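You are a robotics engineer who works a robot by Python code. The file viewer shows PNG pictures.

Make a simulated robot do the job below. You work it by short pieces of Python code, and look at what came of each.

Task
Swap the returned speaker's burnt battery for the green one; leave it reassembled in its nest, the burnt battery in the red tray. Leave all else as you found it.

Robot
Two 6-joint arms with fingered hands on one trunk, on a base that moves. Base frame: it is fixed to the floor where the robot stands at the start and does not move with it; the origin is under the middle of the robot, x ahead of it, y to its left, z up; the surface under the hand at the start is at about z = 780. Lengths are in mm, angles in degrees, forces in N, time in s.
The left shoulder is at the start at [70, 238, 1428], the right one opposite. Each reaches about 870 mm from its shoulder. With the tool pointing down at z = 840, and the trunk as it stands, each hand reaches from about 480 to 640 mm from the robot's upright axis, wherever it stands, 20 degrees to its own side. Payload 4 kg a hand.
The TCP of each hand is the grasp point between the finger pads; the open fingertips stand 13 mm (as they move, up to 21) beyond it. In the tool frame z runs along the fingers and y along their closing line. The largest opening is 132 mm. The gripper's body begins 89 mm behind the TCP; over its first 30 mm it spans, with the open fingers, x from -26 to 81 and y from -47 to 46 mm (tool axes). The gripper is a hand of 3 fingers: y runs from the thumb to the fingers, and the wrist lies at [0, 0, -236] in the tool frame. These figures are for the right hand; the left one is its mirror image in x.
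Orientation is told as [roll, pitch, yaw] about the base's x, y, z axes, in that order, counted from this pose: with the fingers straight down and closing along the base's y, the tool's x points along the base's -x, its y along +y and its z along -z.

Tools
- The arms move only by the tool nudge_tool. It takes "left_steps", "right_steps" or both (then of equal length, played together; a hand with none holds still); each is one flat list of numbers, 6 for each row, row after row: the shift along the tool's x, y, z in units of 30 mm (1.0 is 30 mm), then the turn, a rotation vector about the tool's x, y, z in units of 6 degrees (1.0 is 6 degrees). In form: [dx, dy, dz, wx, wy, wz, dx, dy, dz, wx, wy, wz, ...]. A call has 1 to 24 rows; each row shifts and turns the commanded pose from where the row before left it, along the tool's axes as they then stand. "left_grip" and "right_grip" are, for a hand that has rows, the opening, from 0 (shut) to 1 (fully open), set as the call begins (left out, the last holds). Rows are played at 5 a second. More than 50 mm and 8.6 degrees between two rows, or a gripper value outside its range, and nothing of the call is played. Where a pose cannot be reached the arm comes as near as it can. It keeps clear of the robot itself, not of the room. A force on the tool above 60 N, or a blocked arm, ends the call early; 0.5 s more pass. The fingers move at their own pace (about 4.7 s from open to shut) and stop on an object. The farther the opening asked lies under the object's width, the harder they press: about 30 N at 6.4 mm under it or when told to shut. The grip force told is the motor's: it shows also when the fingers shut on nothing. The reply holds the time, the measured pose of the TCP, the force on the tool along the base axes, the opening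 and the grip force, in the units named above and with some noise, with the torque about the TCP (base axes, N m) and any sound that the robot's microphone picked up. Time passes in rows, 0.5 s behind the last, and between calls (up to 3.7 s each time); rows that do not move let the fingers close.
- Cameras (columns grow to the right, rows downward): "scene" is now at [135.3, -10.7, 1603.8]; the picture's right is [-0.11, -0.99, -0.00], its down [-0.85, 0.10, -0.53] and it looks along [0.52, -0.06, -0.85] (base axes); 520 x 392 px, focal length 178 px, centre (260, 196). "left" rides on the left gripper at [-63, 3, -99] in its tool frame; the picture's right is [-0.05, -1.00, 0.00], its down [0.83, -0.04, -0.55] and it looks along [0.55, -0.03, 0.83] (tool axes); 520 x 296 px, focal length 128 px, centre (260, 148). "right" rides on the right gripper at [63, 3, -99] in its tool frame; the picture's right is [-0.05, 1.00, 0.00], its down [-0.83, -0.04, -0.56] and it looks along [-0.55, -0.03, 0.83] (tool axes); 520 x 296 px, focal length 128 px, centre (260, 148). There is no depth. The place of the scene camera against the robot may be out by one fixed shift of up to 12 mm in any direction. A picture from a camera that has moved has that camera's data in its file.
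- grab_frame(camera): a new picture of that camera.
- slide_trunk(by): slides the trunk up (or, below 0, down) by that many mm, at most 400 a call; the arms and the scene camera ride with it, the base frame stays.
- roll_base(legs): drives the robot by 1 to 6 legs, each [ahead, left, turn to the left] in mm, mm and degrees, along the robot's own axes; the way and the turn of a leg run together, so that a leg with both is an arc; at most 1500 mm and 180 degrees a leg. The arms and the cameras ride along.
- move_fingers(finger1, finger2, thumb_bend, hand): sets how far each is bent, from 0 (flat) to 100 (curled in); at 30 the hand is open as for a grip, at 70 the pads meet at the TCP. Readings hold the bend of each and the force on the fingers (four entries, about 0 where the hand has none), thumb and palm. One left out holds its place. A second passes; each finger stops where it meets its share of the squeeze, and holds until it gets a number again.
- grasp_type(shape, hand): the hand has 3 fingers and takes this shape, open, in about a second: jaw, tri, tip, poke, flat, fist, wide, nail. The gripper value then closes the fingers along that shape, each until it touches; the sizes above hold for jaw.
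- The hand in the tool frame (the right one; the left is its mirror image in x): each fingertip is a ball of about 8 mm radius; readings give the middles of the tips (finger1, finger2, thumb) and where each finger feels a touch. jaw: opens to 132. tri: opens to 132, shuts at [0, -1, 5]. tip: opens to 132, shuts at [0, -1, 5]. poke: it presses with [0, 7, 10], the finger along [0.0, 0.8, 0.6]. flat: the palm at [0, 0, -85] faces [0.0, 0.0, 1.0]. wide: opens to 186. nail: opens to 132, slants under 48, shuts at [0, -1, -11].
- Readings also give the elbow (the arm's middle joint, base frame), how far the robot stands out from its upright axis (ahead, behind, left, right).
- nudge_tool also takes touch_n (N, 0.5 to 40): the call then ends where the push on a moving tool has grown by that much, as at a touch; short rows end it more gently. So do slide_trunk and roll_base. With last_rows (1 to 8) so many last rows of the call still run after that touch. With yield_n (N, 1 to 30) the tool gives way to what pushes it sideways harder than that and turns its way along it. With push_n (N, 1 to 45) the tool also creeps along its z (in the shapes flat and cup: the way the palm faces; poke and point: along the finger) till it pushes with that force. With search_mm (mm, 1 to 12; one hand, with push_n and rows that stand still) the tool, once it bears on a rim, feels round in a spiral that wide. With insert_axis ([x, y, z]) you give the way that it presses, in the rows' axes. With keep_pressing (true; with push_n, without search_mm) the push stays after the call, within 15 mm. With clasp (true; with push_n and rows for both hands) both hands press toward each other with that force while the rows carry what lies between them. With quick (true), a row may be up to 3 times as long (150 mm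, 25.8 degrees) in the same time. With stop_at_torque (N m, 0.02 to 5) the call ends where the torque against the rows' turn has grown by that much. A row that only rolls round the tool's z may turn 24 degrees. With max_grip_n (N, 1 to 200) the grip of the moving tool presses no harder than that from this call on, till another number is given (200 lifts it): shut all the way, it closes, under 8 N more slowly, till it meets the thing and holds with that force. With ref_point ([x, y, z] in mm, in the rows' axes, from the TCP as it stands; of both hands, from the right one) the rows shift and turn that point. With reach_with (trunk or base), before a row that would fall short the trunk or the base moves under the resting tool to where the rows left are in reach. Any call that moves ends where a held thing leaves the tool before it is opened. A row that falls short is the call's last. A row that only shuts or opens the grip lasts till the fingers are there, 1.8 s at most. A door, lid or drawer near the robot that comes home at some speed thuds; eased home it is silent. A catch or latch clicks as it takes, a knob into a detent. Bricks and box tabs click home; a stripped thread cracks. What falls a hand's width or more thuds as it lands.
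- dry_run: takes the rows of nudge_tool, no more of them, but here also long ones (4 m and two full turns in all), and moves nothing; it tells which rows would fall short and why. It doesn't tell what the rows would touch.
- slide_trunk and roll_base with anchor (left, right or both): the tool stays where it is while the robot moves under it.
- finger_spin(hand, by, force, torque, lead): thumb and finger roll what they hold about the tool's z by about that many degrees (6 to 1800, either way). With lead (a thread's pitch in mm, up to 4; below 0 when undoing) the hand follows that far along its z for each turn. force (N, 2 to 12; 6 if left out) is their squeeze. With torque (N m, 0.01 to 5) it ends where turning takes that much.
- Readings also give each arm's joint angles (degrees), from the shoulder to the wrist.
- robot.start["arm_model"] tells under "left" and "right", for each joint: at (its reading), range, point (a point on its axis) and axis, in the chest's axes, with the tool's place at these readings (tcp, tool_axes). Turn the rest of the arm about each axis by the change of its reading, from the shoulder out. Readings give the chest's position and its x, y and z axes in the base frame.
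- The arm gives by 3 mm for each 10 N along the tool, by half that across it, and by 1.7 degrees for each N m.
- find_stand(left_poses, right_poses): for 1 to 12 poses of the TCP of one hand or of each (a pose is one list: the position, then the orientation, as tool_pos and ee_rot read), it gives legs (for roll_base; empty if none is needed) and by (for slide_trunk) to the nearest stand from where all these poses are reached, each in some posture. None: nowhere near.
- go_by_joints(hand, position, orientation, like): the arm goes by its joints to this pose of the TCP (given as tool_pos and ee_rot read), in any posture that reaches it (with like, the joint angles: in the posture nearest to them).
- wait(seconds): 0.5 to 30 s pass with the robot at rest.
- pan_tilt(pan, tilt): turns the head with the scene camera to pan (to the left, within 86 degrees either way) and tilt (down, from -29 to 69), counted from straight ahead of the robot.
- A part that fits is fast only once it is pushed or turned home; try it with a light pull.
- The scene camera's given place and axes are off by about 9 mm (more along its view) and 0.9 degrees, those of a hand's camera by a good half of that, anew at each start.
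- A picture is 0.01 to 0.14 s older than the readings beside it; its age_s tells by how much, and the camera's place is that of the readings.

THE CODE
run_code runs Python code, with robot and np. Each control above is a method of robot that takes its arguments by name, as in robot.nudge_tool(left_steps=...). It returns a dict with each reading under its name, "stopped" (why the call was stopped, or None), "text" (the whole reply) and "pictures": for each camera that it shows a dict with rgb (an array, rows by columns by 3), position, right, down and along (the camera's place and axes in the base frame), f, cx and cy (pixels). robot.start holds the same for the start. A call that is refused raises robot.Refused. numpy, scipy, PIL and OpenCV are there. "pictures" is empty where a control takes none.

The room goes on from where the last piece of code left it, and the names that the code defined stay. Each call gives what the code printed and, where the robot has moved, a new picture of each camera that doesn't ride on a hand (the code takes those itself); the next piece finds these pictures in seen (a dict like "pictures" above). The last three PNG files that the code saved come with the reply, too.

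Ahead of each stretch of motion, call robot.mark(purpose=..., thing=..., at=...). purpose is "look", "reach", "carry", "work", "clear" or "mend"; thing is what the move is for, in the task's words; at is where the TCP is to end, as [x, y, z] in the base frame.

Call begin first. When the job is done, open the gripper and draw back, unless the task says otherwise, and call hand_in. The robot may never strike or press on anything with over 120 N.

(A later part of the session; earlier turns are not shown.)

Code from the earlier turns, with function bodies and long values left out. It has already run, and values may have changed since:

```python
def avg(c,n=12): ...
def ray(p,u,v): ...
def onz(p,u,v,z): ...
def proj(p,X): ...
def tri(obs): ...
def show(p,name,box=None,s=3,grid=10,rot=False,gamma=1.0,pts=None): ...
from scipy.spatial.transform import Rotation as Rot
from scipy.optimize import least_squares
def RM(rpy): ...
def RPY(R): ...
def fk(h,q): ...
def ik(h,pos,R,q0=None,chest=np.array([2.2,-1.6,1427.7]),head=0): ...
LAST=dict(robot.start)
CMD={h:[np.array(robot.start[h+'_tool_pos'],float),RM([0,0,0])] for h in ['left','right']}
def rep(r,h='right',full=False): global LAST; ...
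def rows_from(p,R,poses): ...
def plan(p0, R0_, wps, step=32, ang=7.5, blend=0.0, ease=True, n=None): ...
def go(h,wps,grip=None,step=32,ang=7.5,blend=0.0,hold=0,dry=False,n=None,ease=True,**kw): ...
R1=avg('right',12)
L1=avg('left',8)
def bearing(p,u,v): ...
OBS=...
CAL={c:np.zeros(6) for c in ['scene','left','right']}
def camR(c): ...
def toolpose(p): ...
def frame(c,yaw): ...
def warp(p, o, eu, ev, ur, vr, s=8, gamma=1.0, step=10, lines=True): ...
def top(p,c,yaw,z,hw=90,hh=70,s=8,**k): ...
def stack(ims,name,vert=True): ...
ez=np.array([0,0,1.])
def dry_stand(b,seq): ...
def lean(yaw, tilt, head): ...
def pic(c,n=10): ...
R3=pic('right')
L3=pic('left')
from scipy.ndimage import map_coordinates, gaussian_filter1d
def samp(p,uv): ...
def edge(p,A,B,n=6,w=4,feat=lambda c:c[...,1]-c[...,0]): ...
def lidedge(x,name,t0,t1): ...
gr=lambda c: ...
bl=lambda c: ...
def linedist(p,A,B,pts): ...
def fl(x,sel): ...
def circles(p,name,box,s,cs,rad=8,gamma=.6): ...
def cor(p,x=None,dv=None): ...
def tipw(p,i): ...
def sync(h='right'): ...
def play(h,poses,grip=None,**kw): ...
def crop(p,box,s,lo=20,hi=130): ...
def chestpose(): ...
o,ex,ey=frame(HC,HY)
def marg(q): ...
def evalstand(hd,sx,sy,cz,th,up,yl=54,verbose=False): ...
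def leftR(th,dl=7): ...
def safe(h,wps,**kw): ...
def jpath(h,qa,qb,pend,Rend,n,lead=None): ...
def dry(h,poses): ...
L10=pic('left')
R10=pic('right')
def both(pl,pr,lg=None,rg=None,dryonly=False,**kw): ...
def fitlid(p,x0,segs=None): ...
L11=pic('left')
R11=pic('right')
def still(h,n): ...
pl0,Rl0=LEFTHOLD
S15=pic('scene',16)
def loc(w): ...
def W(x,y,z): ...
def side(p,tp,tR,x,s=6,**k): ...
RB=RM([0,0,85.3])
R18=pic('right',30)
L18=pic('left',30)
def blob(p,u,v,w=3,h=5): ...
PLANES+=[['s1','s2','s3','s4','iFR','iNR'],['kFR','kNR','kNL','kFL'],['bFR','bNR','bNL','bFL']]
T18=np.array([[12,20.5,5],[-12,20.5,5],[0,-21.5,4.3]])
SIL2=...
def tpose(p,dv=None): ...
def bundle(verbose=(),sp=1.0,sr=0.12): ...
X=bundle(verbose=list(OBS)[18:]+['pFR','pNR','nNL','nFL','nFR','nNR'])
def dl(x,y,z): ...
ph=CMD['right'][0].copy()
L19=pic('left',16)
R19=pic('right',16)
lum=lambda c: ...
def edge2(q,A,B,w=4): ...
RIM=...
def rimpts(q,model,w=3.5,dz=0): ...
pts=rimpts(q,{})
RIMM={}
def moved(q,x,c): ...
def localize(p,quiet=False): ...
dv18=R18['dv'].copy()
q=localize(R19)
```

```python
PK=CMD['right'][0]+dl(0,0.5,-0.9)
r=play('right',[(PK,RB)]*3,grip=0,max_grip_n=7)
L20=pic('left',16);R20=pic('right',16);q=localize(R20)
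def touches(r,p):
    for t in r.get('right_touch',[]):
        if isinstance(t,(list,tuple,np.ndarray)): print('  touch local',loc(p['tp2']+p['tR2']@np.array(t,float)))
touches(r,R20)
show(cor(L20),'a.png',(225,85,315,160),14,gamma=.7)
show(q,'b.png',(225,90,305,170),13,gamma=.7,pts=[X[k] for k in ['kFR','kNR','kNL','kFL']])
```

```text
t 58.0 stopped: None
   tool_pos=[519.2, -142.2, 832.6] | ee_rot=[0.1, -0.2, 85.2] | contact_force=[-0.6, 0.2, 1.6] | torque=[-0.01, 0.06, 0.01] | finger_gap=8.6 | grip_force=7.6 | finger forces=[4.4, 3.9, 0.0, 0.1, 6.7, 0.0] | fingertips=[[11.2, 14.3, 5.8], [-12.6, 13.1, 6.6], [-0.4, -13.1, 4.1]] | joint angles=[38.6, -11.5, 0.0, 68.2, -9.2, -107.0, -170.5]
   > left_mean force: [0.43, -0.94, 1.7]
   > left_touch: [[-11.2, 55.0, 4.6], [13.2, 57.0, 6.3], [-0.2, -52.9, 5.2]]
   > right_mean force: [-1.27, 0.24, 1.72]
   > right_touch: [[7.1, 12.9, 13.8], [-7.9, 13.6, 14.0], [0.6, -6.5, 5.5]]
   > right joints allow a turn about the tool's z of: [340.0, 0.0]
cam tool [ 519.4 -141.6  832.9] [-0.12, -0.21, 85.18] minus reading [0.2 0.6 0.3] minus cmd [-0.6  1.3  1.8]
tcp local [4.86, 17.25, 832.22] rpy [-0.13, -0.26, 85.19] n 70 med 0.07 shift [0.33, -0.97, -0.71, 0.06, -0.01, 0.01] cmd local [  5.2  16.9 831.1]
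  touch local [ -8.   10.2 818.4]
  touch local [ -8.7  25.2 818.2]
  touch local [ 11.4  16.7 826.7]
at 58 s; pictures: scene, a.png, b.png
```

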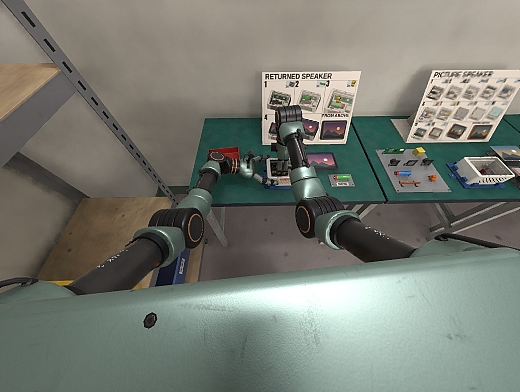

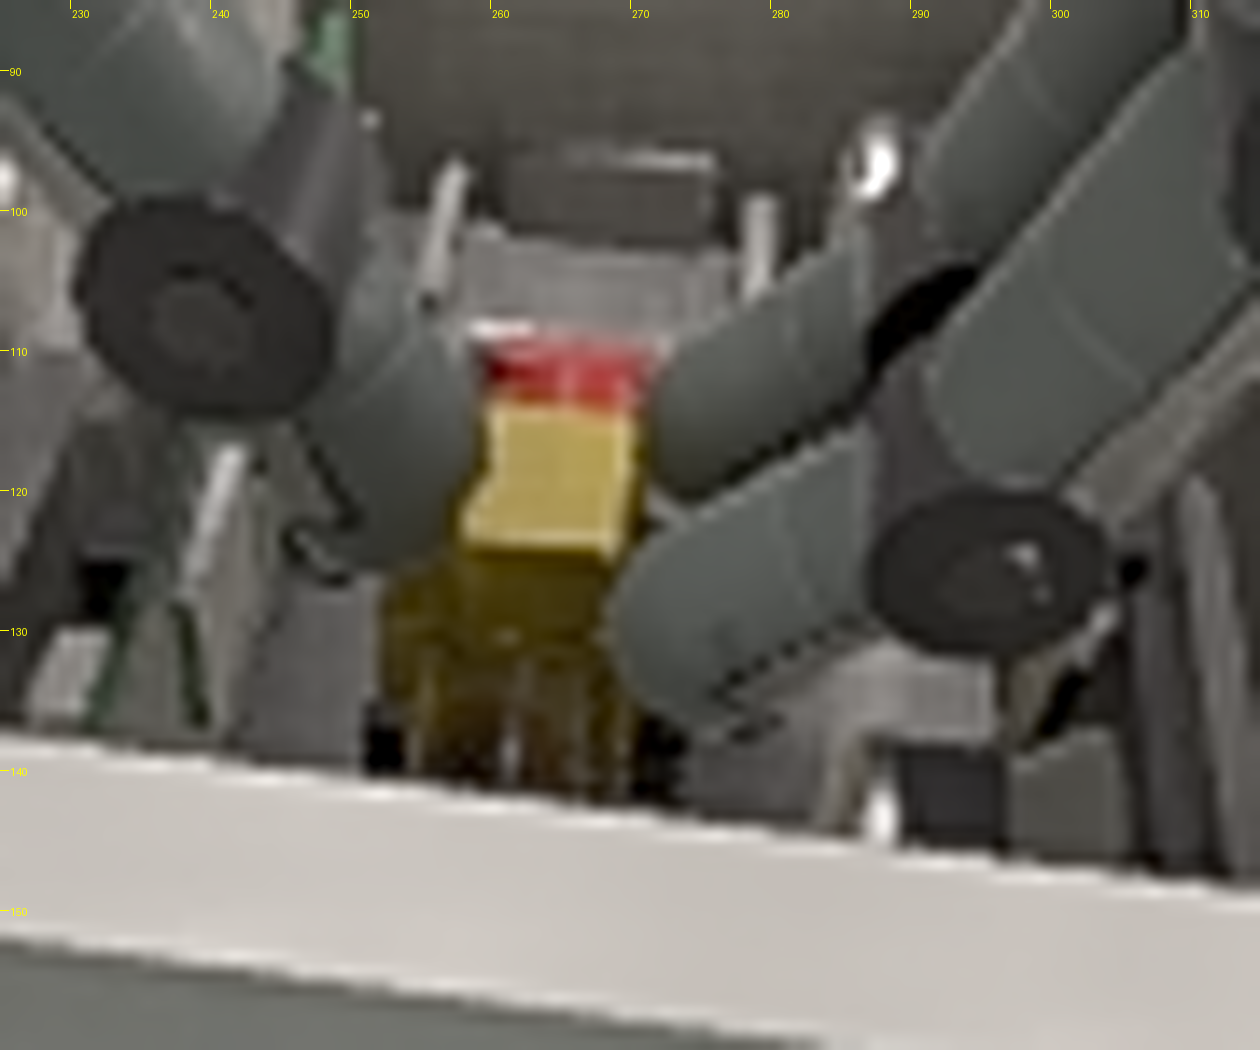

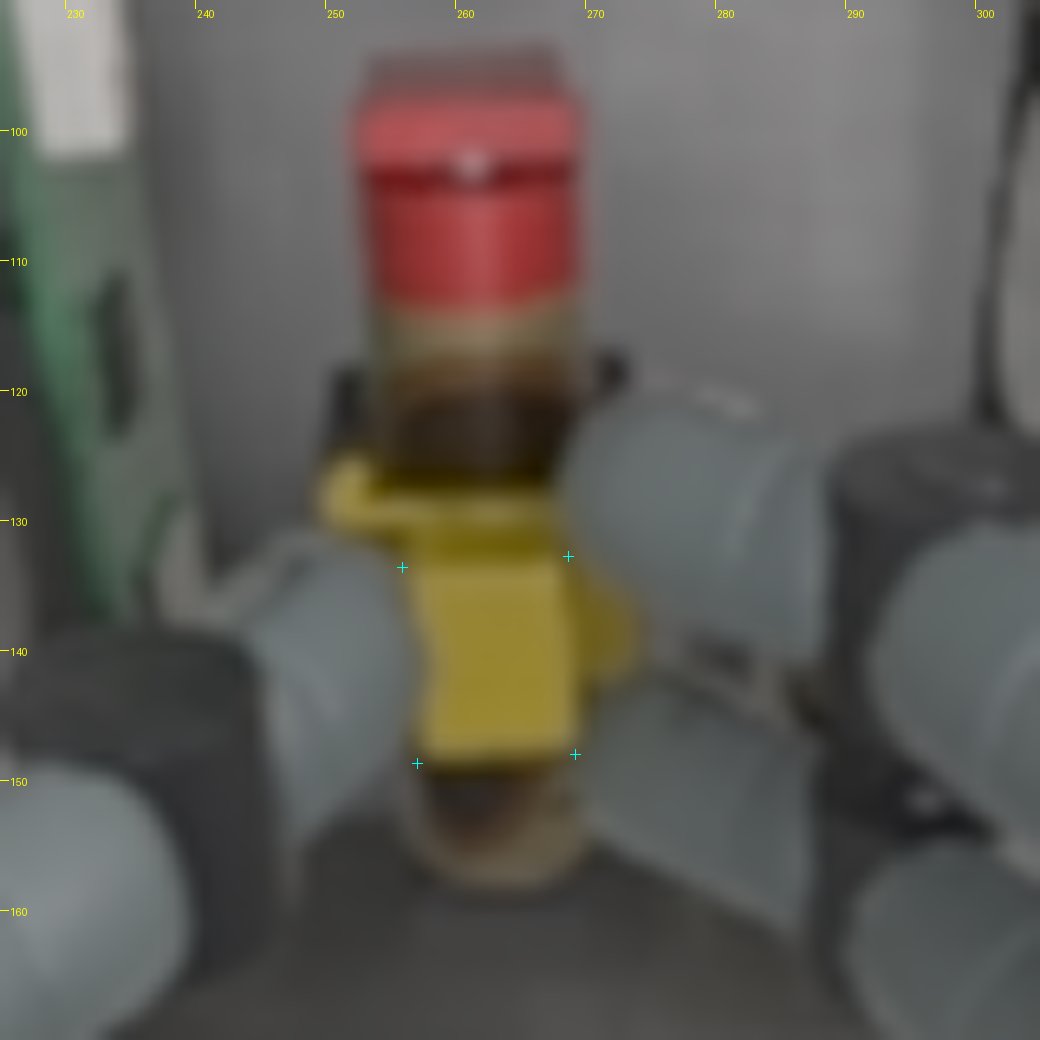

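```python
robot.mark(purpose='work',thing="battery clamp",at=(PK+[0,0,10]).tolist())
zl=[-2,-2,-2.7,-3.4,-4,-4,-4,-4,-4];zr=[0.3,0.6,2,3.5,5,7,9,9,9]
r=both([(pl0+[0,0,z],Rl0) for z in zl],[(PK+[0,0,z],RB) for z in zr],lg=0,rg=0,max_grip_n=22)
L21=pic('left',16);R21=pic('right',16);q=localize(R21);touches(r,R21)
show(cor(L21),'a.png',(225,80,315,155),14,gamma=.6)
show(q,'b.png',(225,90,305,170),13,gamma=.7)
```

```text
every row is in reach
left fingertips at the last pose, as now bent (base frame): [[577.0, -117.0, 831.0], [578.0, -108.0, 809.0], [458.0, -116.0, 819.0]]
right fingertips at the last pose, as now bent (base frame): [[505.0, -153.0, 835.0], [507.0, -129.0, 835.0], [533.0, -144.0, 837.0]]
t 59.9 stopped: None
   tool_pos=[516.0, -110.0, 823.9] | ee_rot=[1.4, -70.0, -89.1] | contact_force=[0.9, 0.7, 5.9] | torque=[-0.01, 0.0, -0.03] | finger_gap=103.2 | grip_force=22.3 | finger forces=[8.7, 14.3, 0.0, 0.1, 19.4, 0.0] | fingertips=[[-12.1, 60.2, 4.9], [12.2, 61.0, 5.0], [-0.1, -59.0, 5.5]] | joint angles=[39.9, -12.3, 0.0, 35.1, 63.2, -73.6, -10.1]
   > left_mean force: [0.03, 0.03, 5.68]
   > left_touch: [[-11.2, 55.2, 4.5], [12.5, 57.8, 6.3], [-0.2, -52.7, 4.4]]
   > right_mean force: [-0.08, -0.26, -0.36]
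   > right_touch: [[7.4, 12.7, 14.7], [-7.6, 13.2, 14.3], [0.2, -6.8, 7.5]]
   > left joints allow a turn about the tool's z of: [160.0, -180.0]
   > right joints allow a turn about the tool's z of: [340.0, 0.0]
   > heard: pop
t 59.9 stopped: None
   tool_pos=[520.2, -141.3, 841.6] | ee_rot=[0.0, -0.2, 85.2] | contact_force=[0.1, -0.4, 0.2] | torque=[-0.01, 0.02, 0.02] | finger_gap=9.6 | grip_force=21.8 | finger forces=[10.1, 9.7, 0.0, 0.0, 20.6, 0.0] | fingertips=[[11.2, 14.3, 5.8], [-12.6, 13.1, 6.6], [0.3, -10.9, 1.7]] | joint angles=[39.1, -11.7, 0.0, 69.0, -9.3, -108.2, -170.6]
   > left_mean force: [0.03, 0.03, 5.68]
   > left_touch: [[-11.2, 55.2, 4.5], [12.5, 57.8, 6.3], [-0.2, -52.7, 4.4]]
   > right_mean force: [-0.08, -0.26, -0.36]
   > right_touch: [[7.4, 12.7, 14.7], [-7.6, 13.2, 14.3], [0.2, -6.8, 7.5]]
   > left joints allow a turn about the tool's z of: [160.0, -180.0]
   > right joints allow a turn about the tool's z of: [340.0, 0.0]
   > heard: pop
cam tool [ 521.6 -139.9  841.3] [-0.27, -0.26, 85.22] minus reading [ 1.4  1.4 -0.3] minus cmd [1.6 3.1 1.2]
tcp local [5.2, 17.7, 841.23] rpy [-0.26, -0.26, 85.25] n 74 med 0.04 shift [-1.51, -2.32, -0.07, -0.0, 0.01, 0.03] cmd local [  5.2  16.9 840.1]
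  touch local [ -7.4  10.4 826.4]
  touch local [ -7.9  25.4 826.9]
  touch local [ 12.   17.5 833.8]
at 60 s; pictures: scene, a.png, b.png
```

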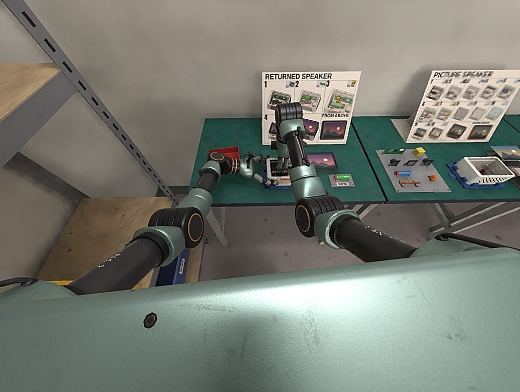

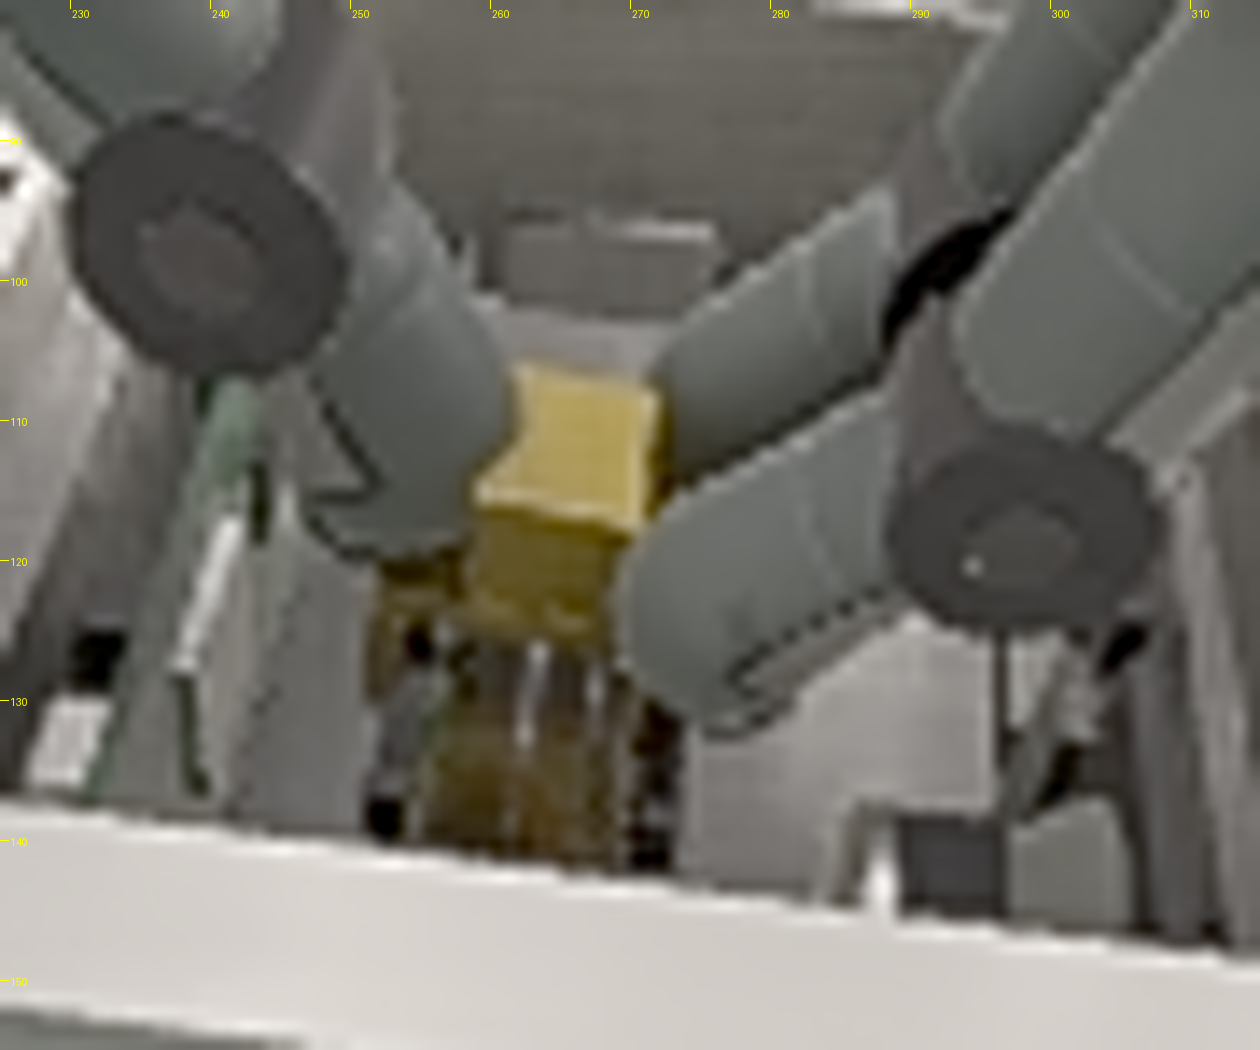

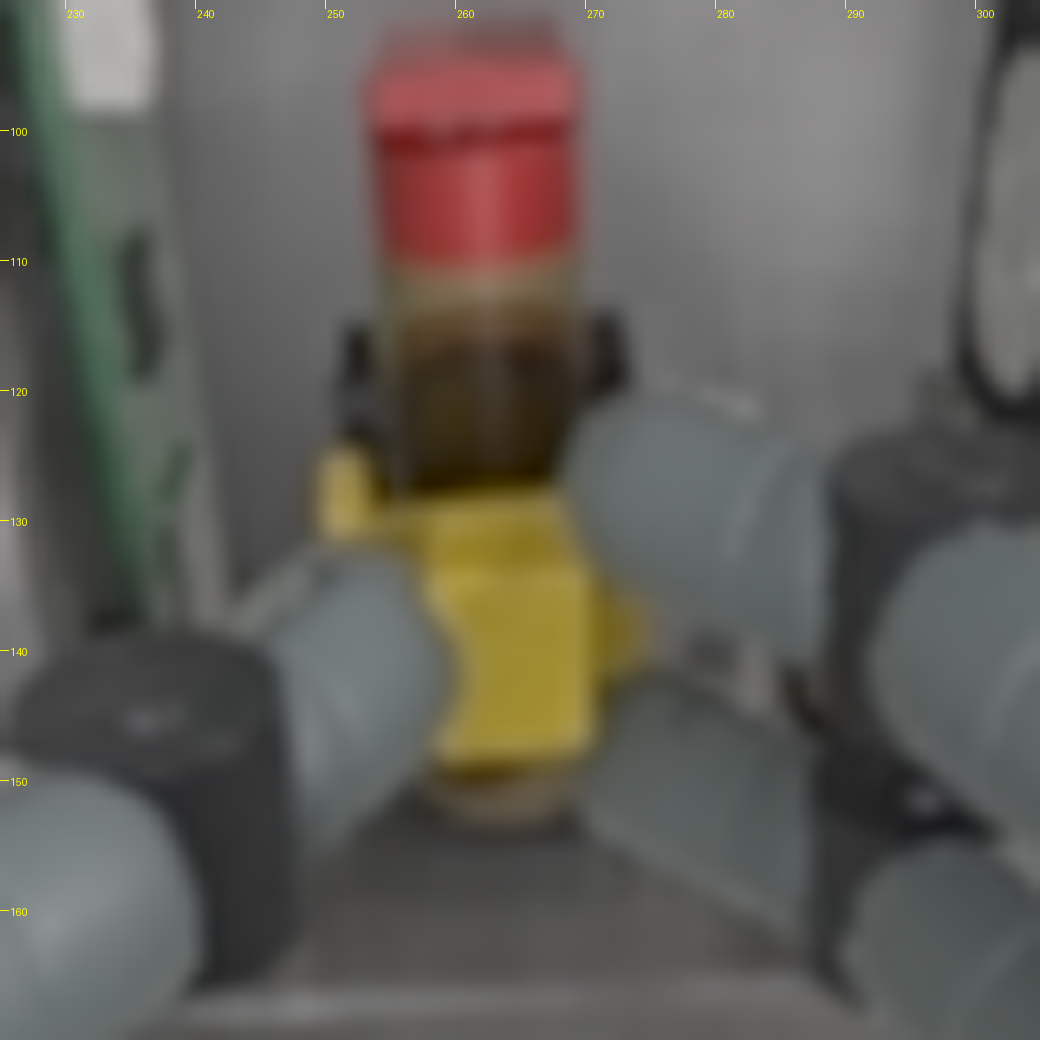

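```python
RC=RM([0,0,74]);CP=np.array([466,-305,808.])
robot.mark(purpose='carry',thing="battery clamp",at=CP.tolist())
pc=CMD['right'][0].copy()
P1=[(pc+[0,0,z],RB) for z in (8,21,33)]
P2=plan(P1[-1][0],RB,[([523,-165,877],RM([0,0,82])),([519,-268,875],RM([0,0,75])),([478,-300,842],RC),(CP+[0,0,22],RC),(CP+[0,0,8],RC)],step=26,blend=.5)
if dry('right',P1+P2):
    r=play('right',P1+P2,grip=0,max_grip_n=9)
    L22=pic('left',24);R22=pic('right',16);S22=pic('scene')
    show(cor(L22),'a.png',(225,80,315,155),14,gamma=.6,grid=5)
    show(cor(R22),'b.png',(160,40,360,220),6,gamma=.7)
```

```text
13 rows; max 24.3 mm 2.5 deg; every row is in reach
right fingertips at the last pose, as now bent (base frame): [[448.0, -312.0, 810.0], [455.0, -289.0, 810.0], [476.0, -307.0, 813.0]]
t 62.9 stopped: None
   tool_pos=[464.9, -304.0, 815.2] | ee_rot=[-0.1, -0.3, 74.1] | contact_force=[0.7, 0.4, -0.7] | torque=[-0.02, -0.01, 0.0] | finger_gap=8.4 | grip_force=8.8 | finger forces=[4.4, 4.3, 0.1, 0.0, 12.4, 0.0] | fingertips=[[11.2, 14.3, 5.8], [-12.6, 13.1, 6.6], [0.3, -10.9, 1.7]] | joint angles=[26.7, 10.5, 0.0, 85.0, 10.4, -111.4, -164.8]
   > left_touch: [[-10.6, 54.4, 5.5], [13.7, 57.8, 5.6], [-0.6, -53.0, 5.7]]
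   > right_touch: [[6.7, 12.4, 13.4], [-7.9, 11.1, 14.0], [0.8, -7.2, 5.7]]
   > right joints allow a turn about the tool's z of: [330.0, 0.0]
cam tool [ 464.3 -303.5  817.3] [-0.36, -0.4, 74.1] minus reading [-0.6  0.5  2.1] minus cmd [-1.7  1.5  1.3]
at 63 s; pictures: scene, a.png, b.png
```

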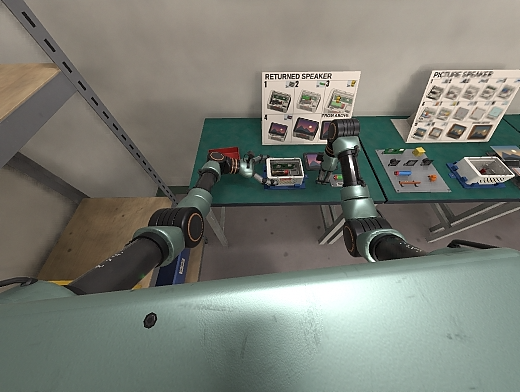

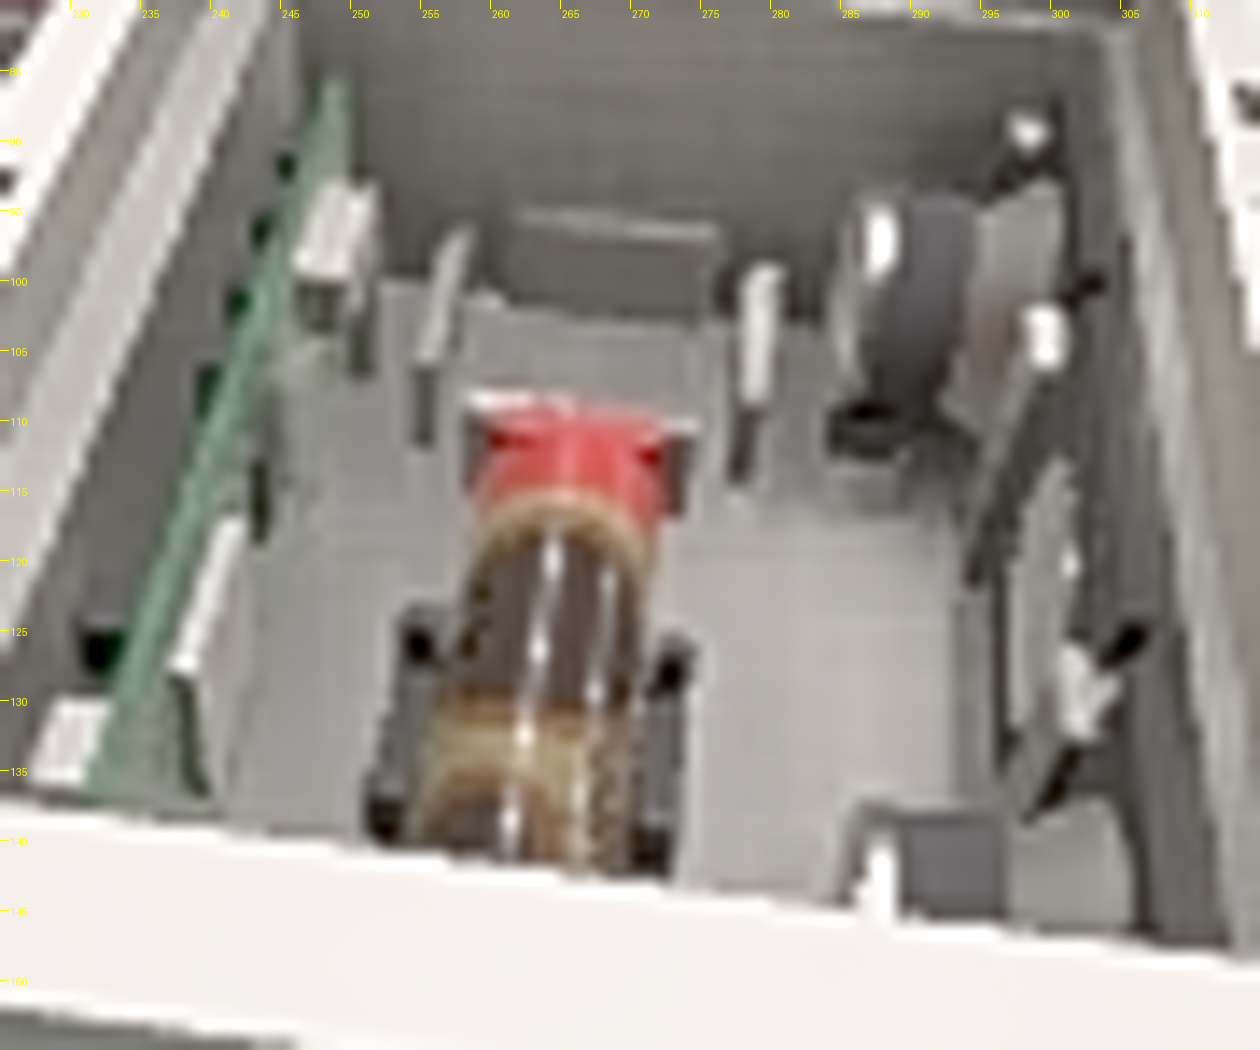

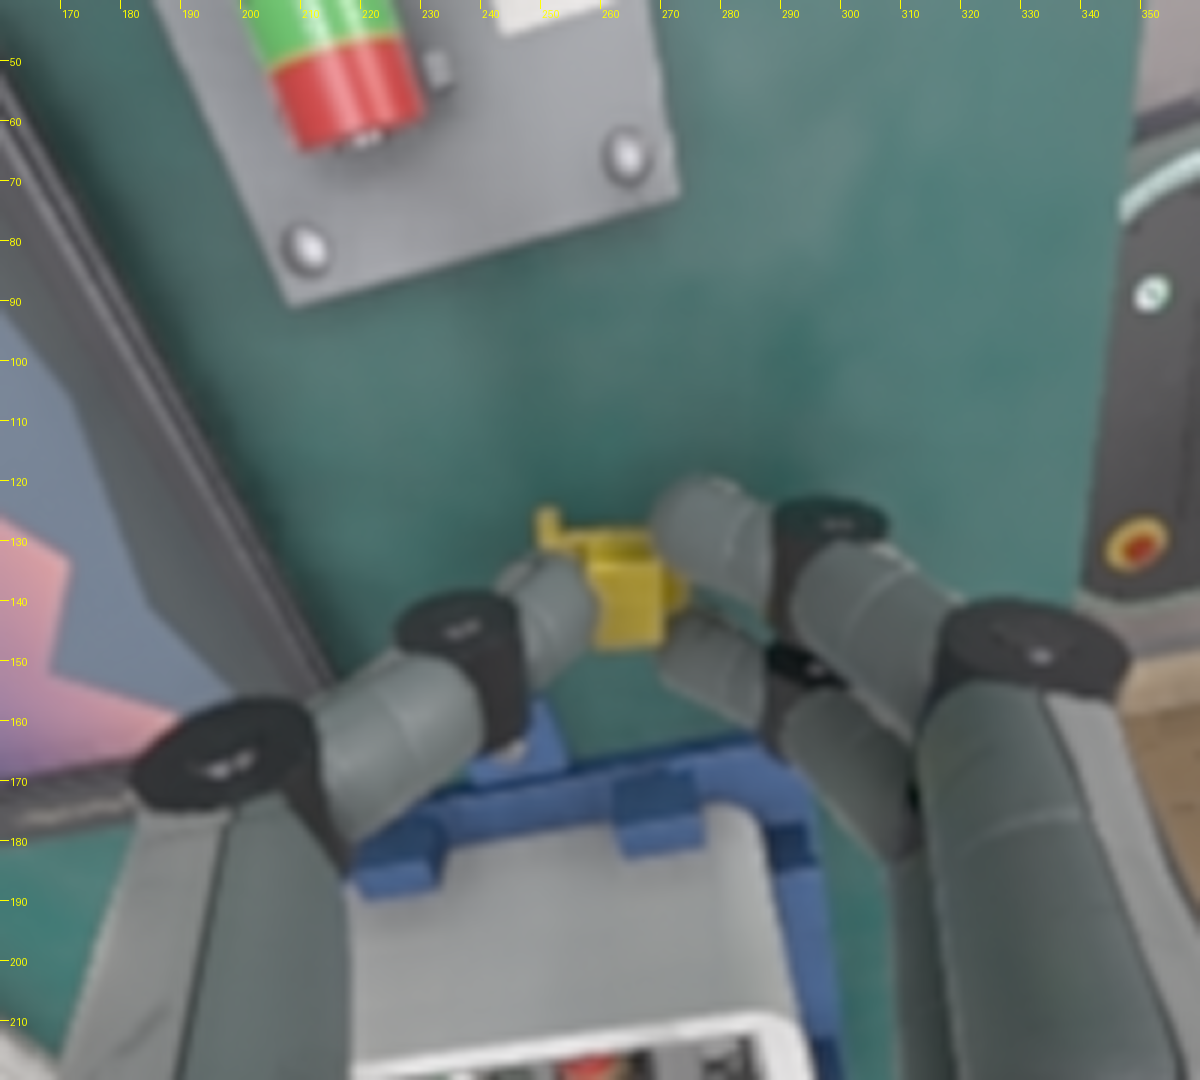

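```python
pc=CMD['right'][0].copy()
r=play('right',[(pc+[0,0,-z],RC) for z in [3,5.5,7.5,9,10.5,12,13.5,15]],touch_n=2)
R23=pic('right')
if r['stopped']:
    robot.mark(purpose='clear',thing="battery clamp",at=(CP+[0,0,30]).tolist())
    r=play('right',[(CMD['right'][0]+[0,0,-0.3],RC)],grip=23/132)
    R24=pic('right',16)
    show(cor(R24),'b.png',(200,80,320,190),9,gamma=.7)
# cradle walls
q21=R21['q']
Lq=dict(L22);L22['dv']=L18['dv']
for k in('position','right','down','along'): L22[k]=L18[k]
sh=np.array([-0.4,0.0])
for nm,a,b in [('far post top',(252.3,115.5),(255.2,123.8)),('near post top',(271.6,114.5),(273.2,126))]:
    Xq,res=tri([(q21,*a),(cor(L22),*(b-sh))]);print(nm,loc(Xq),res)
Xq,res=tri([(q21,262,110.5),(cor(L22),265.5+.4,115)]);print('battery top at red band',loc(Xq),res)
Xq,res=tri([(R19['q'],261.2,114.3),(cor(L22),265.5+.4,115)]);print('battery top at red band',loc(Xq),res)
```

```text
t 64.7 stopped: stopped in row 6 (right hand): the force on the tool changed by as much as was asked; the commanded pose now lies on the row's line, as far along as the tool got
   tool_pos=[464.7, -304.5, 806.9] | ee_rot=[-0.1, -0.3, 74.1] | contact_force=[0.5, -0.2, 0.4] | torque=[0.02, 0.0, 0.0] | finger_gap=8.5 | grip_force=9.1 | finger forces=[4.7, 4.4, 0.0, 0.0, 13.0, 0.1] | fingertips=[[11.2, 14.3, 5.8], [-12.6, 13.1, 6.6], [0.3, -10.9, 1.7]] | joint angles=[26.3, 10.3, 0.0, 83.9, 10.1, -110.0, -165.0]
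   > left_touch: [[-10.4, 55.1, 4.9], [12.9, 56.7, 5.4], [0.1, -53.1, 5.1]]
   > right_touch: [[6.8, 12.0, 13.8], [-7.8, 12.2, 13.9], [0.1, -7.1, 5.6]]
   > right joints allow a turn about the tool's z of: [330.0, 0.0]
   > stopped in row 6 (right hand): the force on the tool changed by as much as was asked; the commanded pose now lies on the row's line, as far along as the tool got
sync [ 465.8 -303.7  807.2] [-0.36, -0.46, 74.09]
cam tool [ 465.8 -303.7  807.2] [-0.36, -0.46, 74.09] minus reading [1.1 0.8 0.3] minus cmd [0. 0. 0.]
t 65.9 stopped: None
   tool_pos=[464.7, -304.6, 806.8] | ee_rot=[-0.1, -0.3, 74.1] | contact_force=[-0.5, -0.7, -0.1] | torque=[0.0, 0.03, 0.0] | finger_gap=21.6 | grip_force=0.0 | finger forces=[0.0, 0.1, 0.0, 0.1, 0.0, 0.0] | fingertips=[[12.2, 20.0, 5.5], [-12.4, 20.1, 5.9], [0.4, -20.0, 3.9]] | joint angles=[26.3, 10.3, 0.0, 83.9, 10.2, -110.0, -165.0]
   > left_touch: [[-10.8, 54.9, 5.1], [13.3, 57.2, 6.1], [0.1, -52.8, 5.0]]
   > right joints allow a turn about the tool's z of: [330.0, 0.0]
cam tool [ 465.7 -303.9  807.1] [-0.38, -0.45, 74.09] minus reading [1.  0.7 0.3] minus cmd [-0.1 -0.1  0.2]
far post top [ 15.8   3.2 807.2] [array([-0.2,  0. ]), array([0.2, 0. ])]
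near post top [ -6.8   3.1 807.1] [array([ 0.5, -0. ]), array([-0.5, -0. ])]
battery top at red band [  4.3  -5.  816.6] [array([ 0.1, -0. ]), array([-0.1,  0. ])]
battery top at red band [  4.3  -4.8 816.7] [array([ 0.1, -0. ]), array([-0.,  0.])]
at 66 s; pictures: scene, b.png
```

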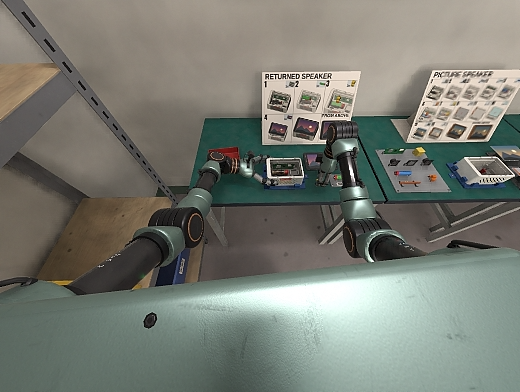

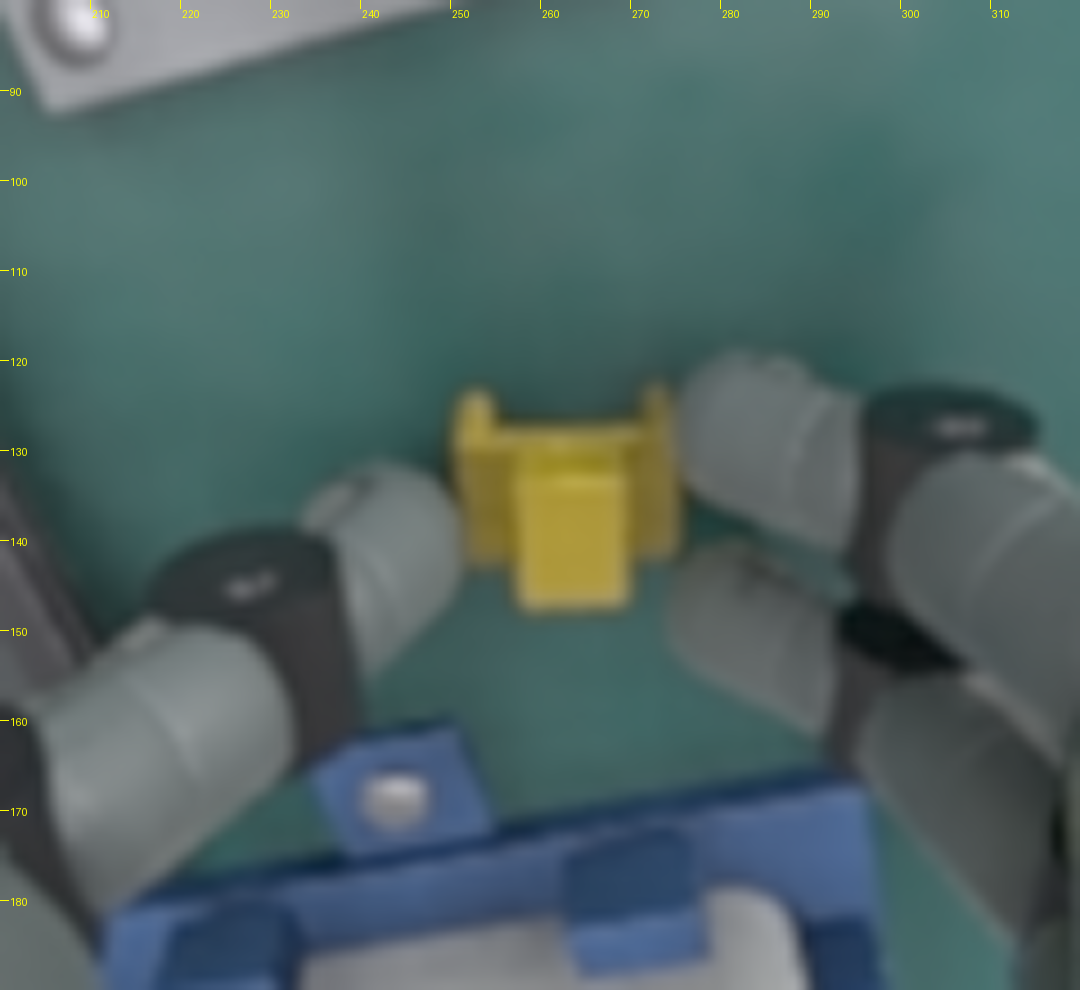

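```python
CLAMPPARK=[np.array([465.5,-304.1,806.9]),RC.copy()]
for p in (L19,L20):
    p['dv']=L18['dv']
    for k in('position','right','down','along'): p[k]=L18[k]
def side2(p,tp,tR,x,s=11): return warp(p,tp+tR[:,0]*x,tR[:,1],tR[:,2],(62,-62),(-50,20),s,gamma=.7,step=5)
stack([side2(L18,R18['tp2'],R18['tR2'],0),side2(L18,R18['tp2'],R18['tR2'],-12)],'a.png')
stack([side2(L19,R19['tp2'],R19['tR2'],0),side2(L19,R19['tp2'],R19['tR2'],-12)],'b.png')
def intool(q,uv,tp,tR,x):
    o_=tR.T@(q['position']-tp);d=tR.T@ray(q,*uv);return o_+d*(x-o_[0])/d[0]
for nm,l,r_,xl,xr in [('thumb DIP',(223.6,67),(225.3,144.3),-9.5,9.5),('thumb PIP',(180,10),(187.3,170),-10.5,10.5),('finger DIP',(319,92.2),(306.8,126.5),-20.3,20.3)]:
    print(nm,intool(cor(L18),l,R18['tp2'],R18['tR2'],xl),intool(R18['q'],r_,R18['tp2'],R18['tR2'],xr))
print('finger PIP',intool(R18['q'],(340,148.5),R18['tp2'],R18['tR2'],21.3))
print('L19 thumb DIP',intool(cor(L19),(235.5,106),R19['tp2'],R19['tR2'],-9.5),'finger DIP',intool(cor(L19),(300.7,125.7),R19['tp2'],R19['tR2'],-20.3))
```

```text
thumb DIP [ -9.5 -30.7 -16. ] [  9.5 -30.3 -17.1]
thumb PIP [-10.5 -49.2 -42.2] [ 10.5 -47.  -47.4]
finger DIP [-20.3  35.5 -11.9] [ 20.3  35.6 -12.9]
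finger PIP [ 21.3  44.1 -45.9]
L19 thumb DIP [ -9.5 -27.5 -15.4] finger DIP [-20.3  33.6 -11.5]
at 66 s; pictures: a.png, b.png
```

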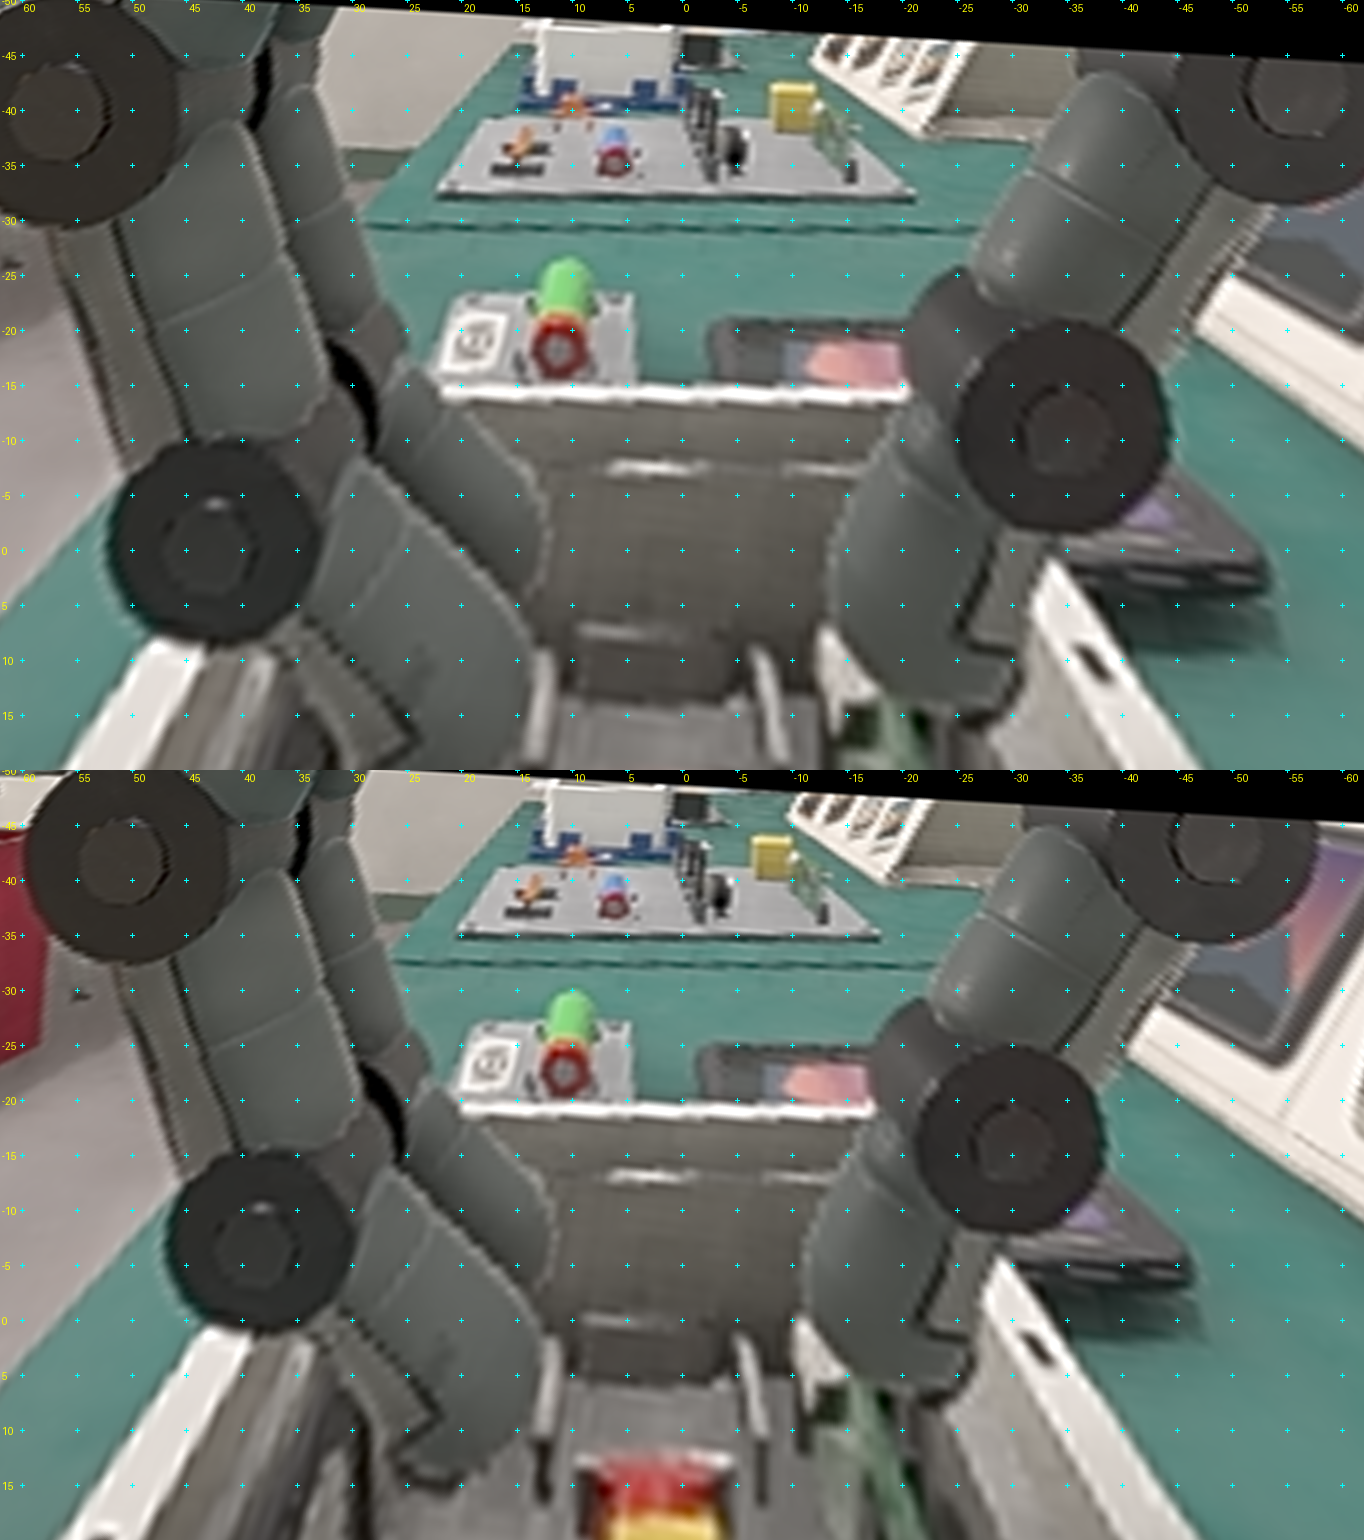

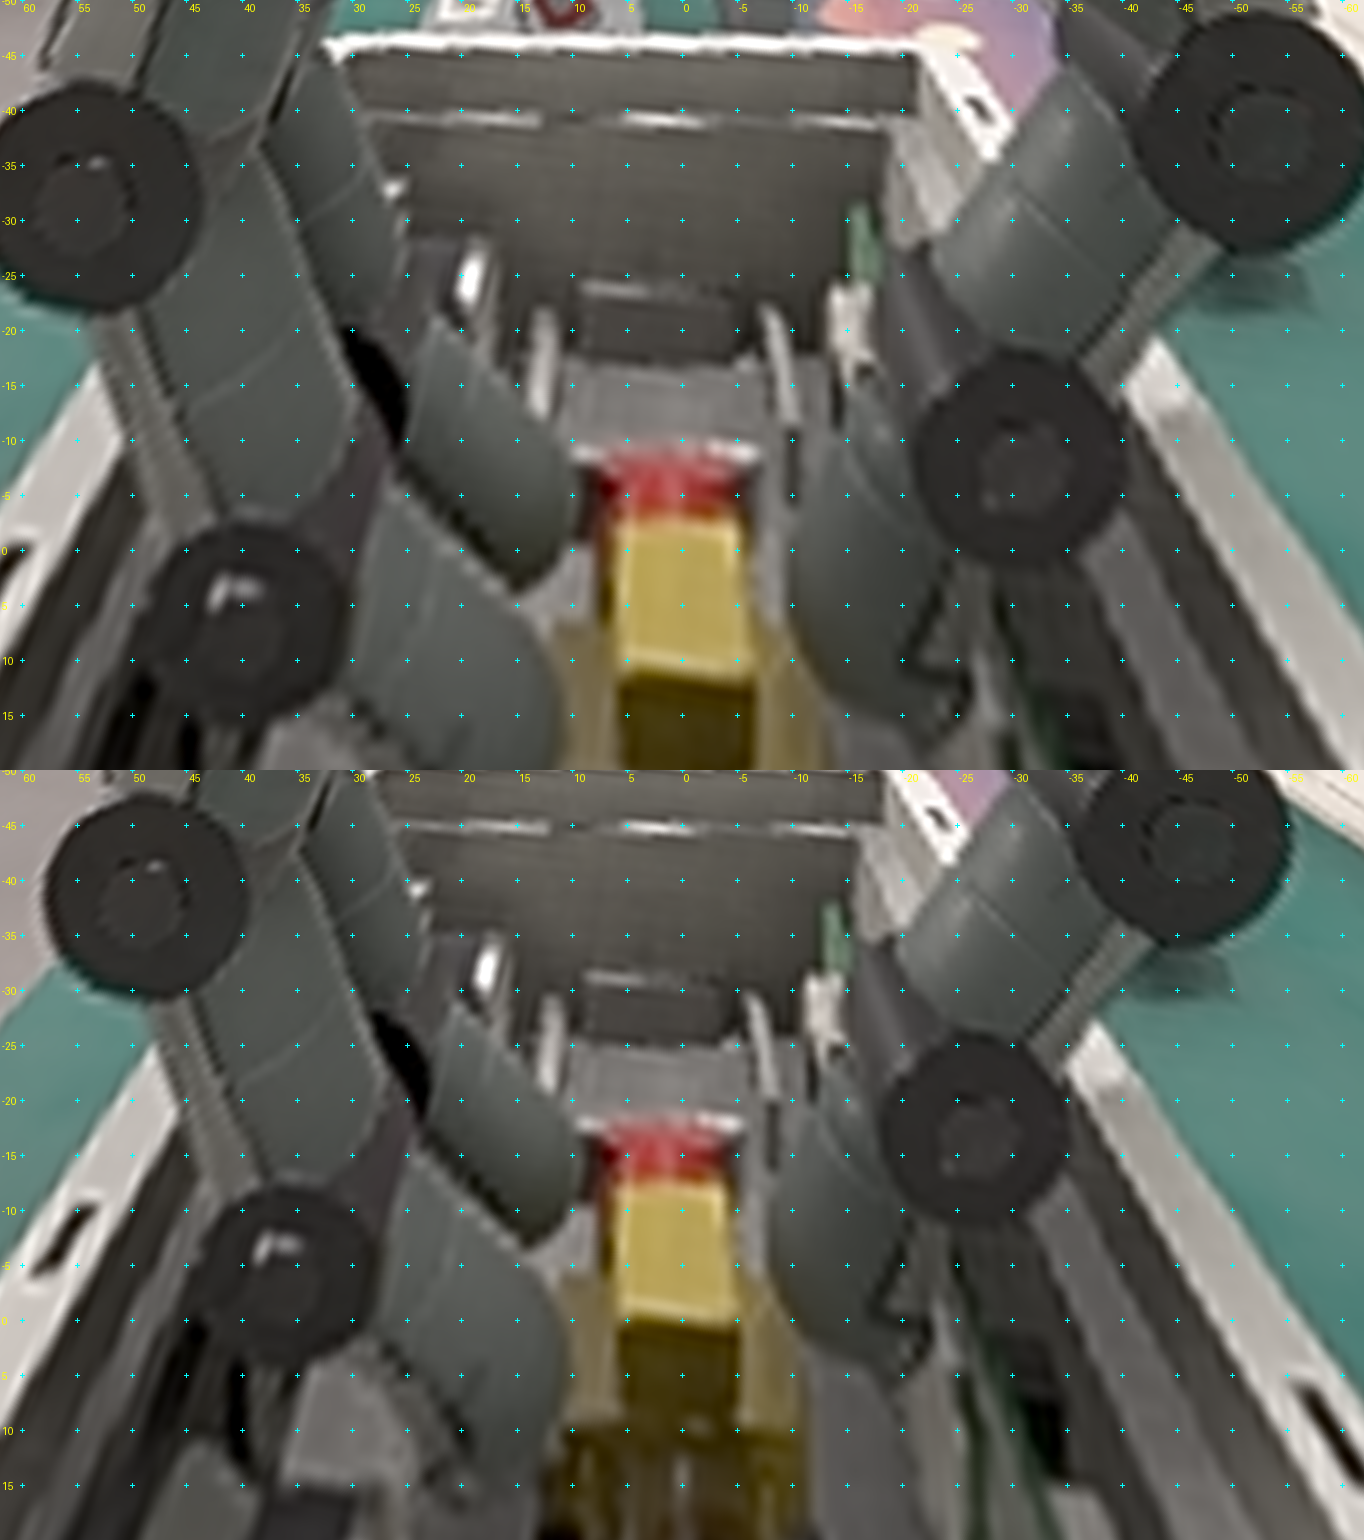

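```python
def tiltR(t,yaw=85.6):
    return Rot.from_rotvec(-ey*np.radians(t)).as_matrix()@RM([0,0,yaw])
RT=tiltR(8);print('tool z',np.round(RT[:,2],3).tolist(),RPY(RT))
cp=np.array(LAST['chest position'])
for z in (866,845,817):
    q,e=ik('right',W(3,7.5,z),RT,[35,-12,0,75,-10,-100,-170],cp,0.1);print(q,e,marg(q))
CMD['right'][0]=CLAMPPARK[0].copy();pc=CMD['right'][0].copy()
COFF=np.array([0.3,-0.6,-1.1])   # commanded minus true, housing axes
HB=W(*(np.array([2.6,7.5,842])+COFF))
P1=[(pc+[0,0,8],RC),(pc+[1,0,24],RC)]
P2=plan(P1[-1][0],RC,[([482,-298,848],tiltR(3,75)),([505,-262,872],tiltR(6,77)),([517,-165,872],tiltR(7,84)),(HB+[0,0,14],RT),(HB,RT)],step=24,blend=.5)
ok=dry('right',P1+P2)
```

```text
tool z [0.139, -0.011, -0.99] [-8.   0.  85.6]
[  34.5  -12.5    0.    80.3  -12.  -107.6 -172. ] 8.471930066881663 1.429788378772617
[  33.1  -12.3    0.    78.7  -11.9 -104.5 -172. ] 6.883076239652438 1.3480015628863367
[  31.4  -11.9    0.    76.2  -11.7 -100.3 -172. ] 4.443230254079997 1.3899084571317992
12 rows; max 22.8 mm 2.4 deg; every row is in reach
right fingertips at the last pose, as now bent (base frame): [[497.0, -164.0, 833.0], [499.0, -140.0, 832.0], [537.0, -155.0, 840.0]]
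at 66 s; pictures: scene
```

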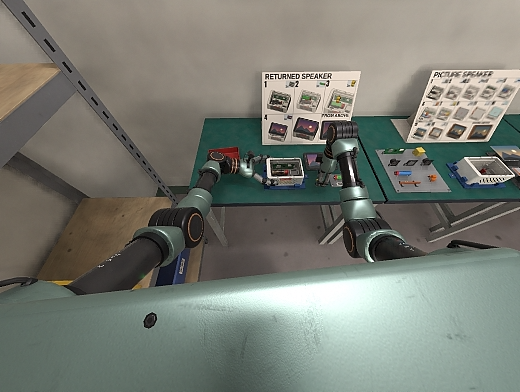

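```python
RT=tiltR(8,84.3)
P2=plan(P1[-1][0],RC,[([482,-298,848],tiltR(3,75)),([505,-262,872],tiltR(6,76)),([517,-165,872],tiltR(7,82.5)),(HB+[0,0,14],tiltR(8,84)),(HB,RT)],step=24,blend=.5)
assert dry('right',P1+P2)
robot.mark(purpose='reach',thing="burnt battery",at=W(3,7.5,818).tolist())
r=play('right',P1+P2)
L25=pic('left',16);R25=pic('right',24);q=localize(R25)
show(cor(L25),'a.png',(205,60,325,160),11,gamma=.7)
show(q,'b.png',(220,70,315,175),12,gamma=.6,grid=5)
```

```text
12 rows; max 22.8 mm 2.3 deg; every row is in reach
right fingertips at the last pose, as now bent (base frame): [[497.0, -163.0, 833.0], [499.0, -139.0, 832.0], [537.0, -155.0, 840.0]]
t 68.7 stopped: None
   tool_pos=[516.9, -153.3, 842.0] | ee_rot=[-7.9, -0.4, 84.0] | contact_force=[0.1, -0.6, -0.2] | torque=[-0.02, 0.0, -0.04] | finger_gap=22.0 | grip_force=0.1 | finger forces=[0.0, 0.0, 0.2, 0.0, 0.0, 0.0] | fingertips=[[12.2, 20.0, 5.5], [-12.4, 20.1, 5.9], [0.4, -20.0, 3.9]] | joint angles=[31.9, -12.3, 0.0, 80.7, -12.1, -104.7, -172.0]
   > left_touch: [[-10.5, 55.2, 4.9], [13.0, 57.5, 6.2], [0.1, -52.2, 3.8]]
   > right joints allow a turn about the tool's z of: [340.0, 0.0]
cam tool [ 516.4 -151.5  842.3] [-8.13, -0.46, 84.12] minus reading [-0.5  1.8  0.3] minus cmd [-0.6  1.3  1.4]
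tcp local [2.4, 6.84, 842.19] rpy [-7.97, -0.45, 84.17] n 78 med 0.08 shift [0.05, -1.29, -0.13, 0.01, 0.15, 0.05] cmd local [  2.9   6.9 840.9]
at 69 s; pictures: scene, a.png, b.png
```

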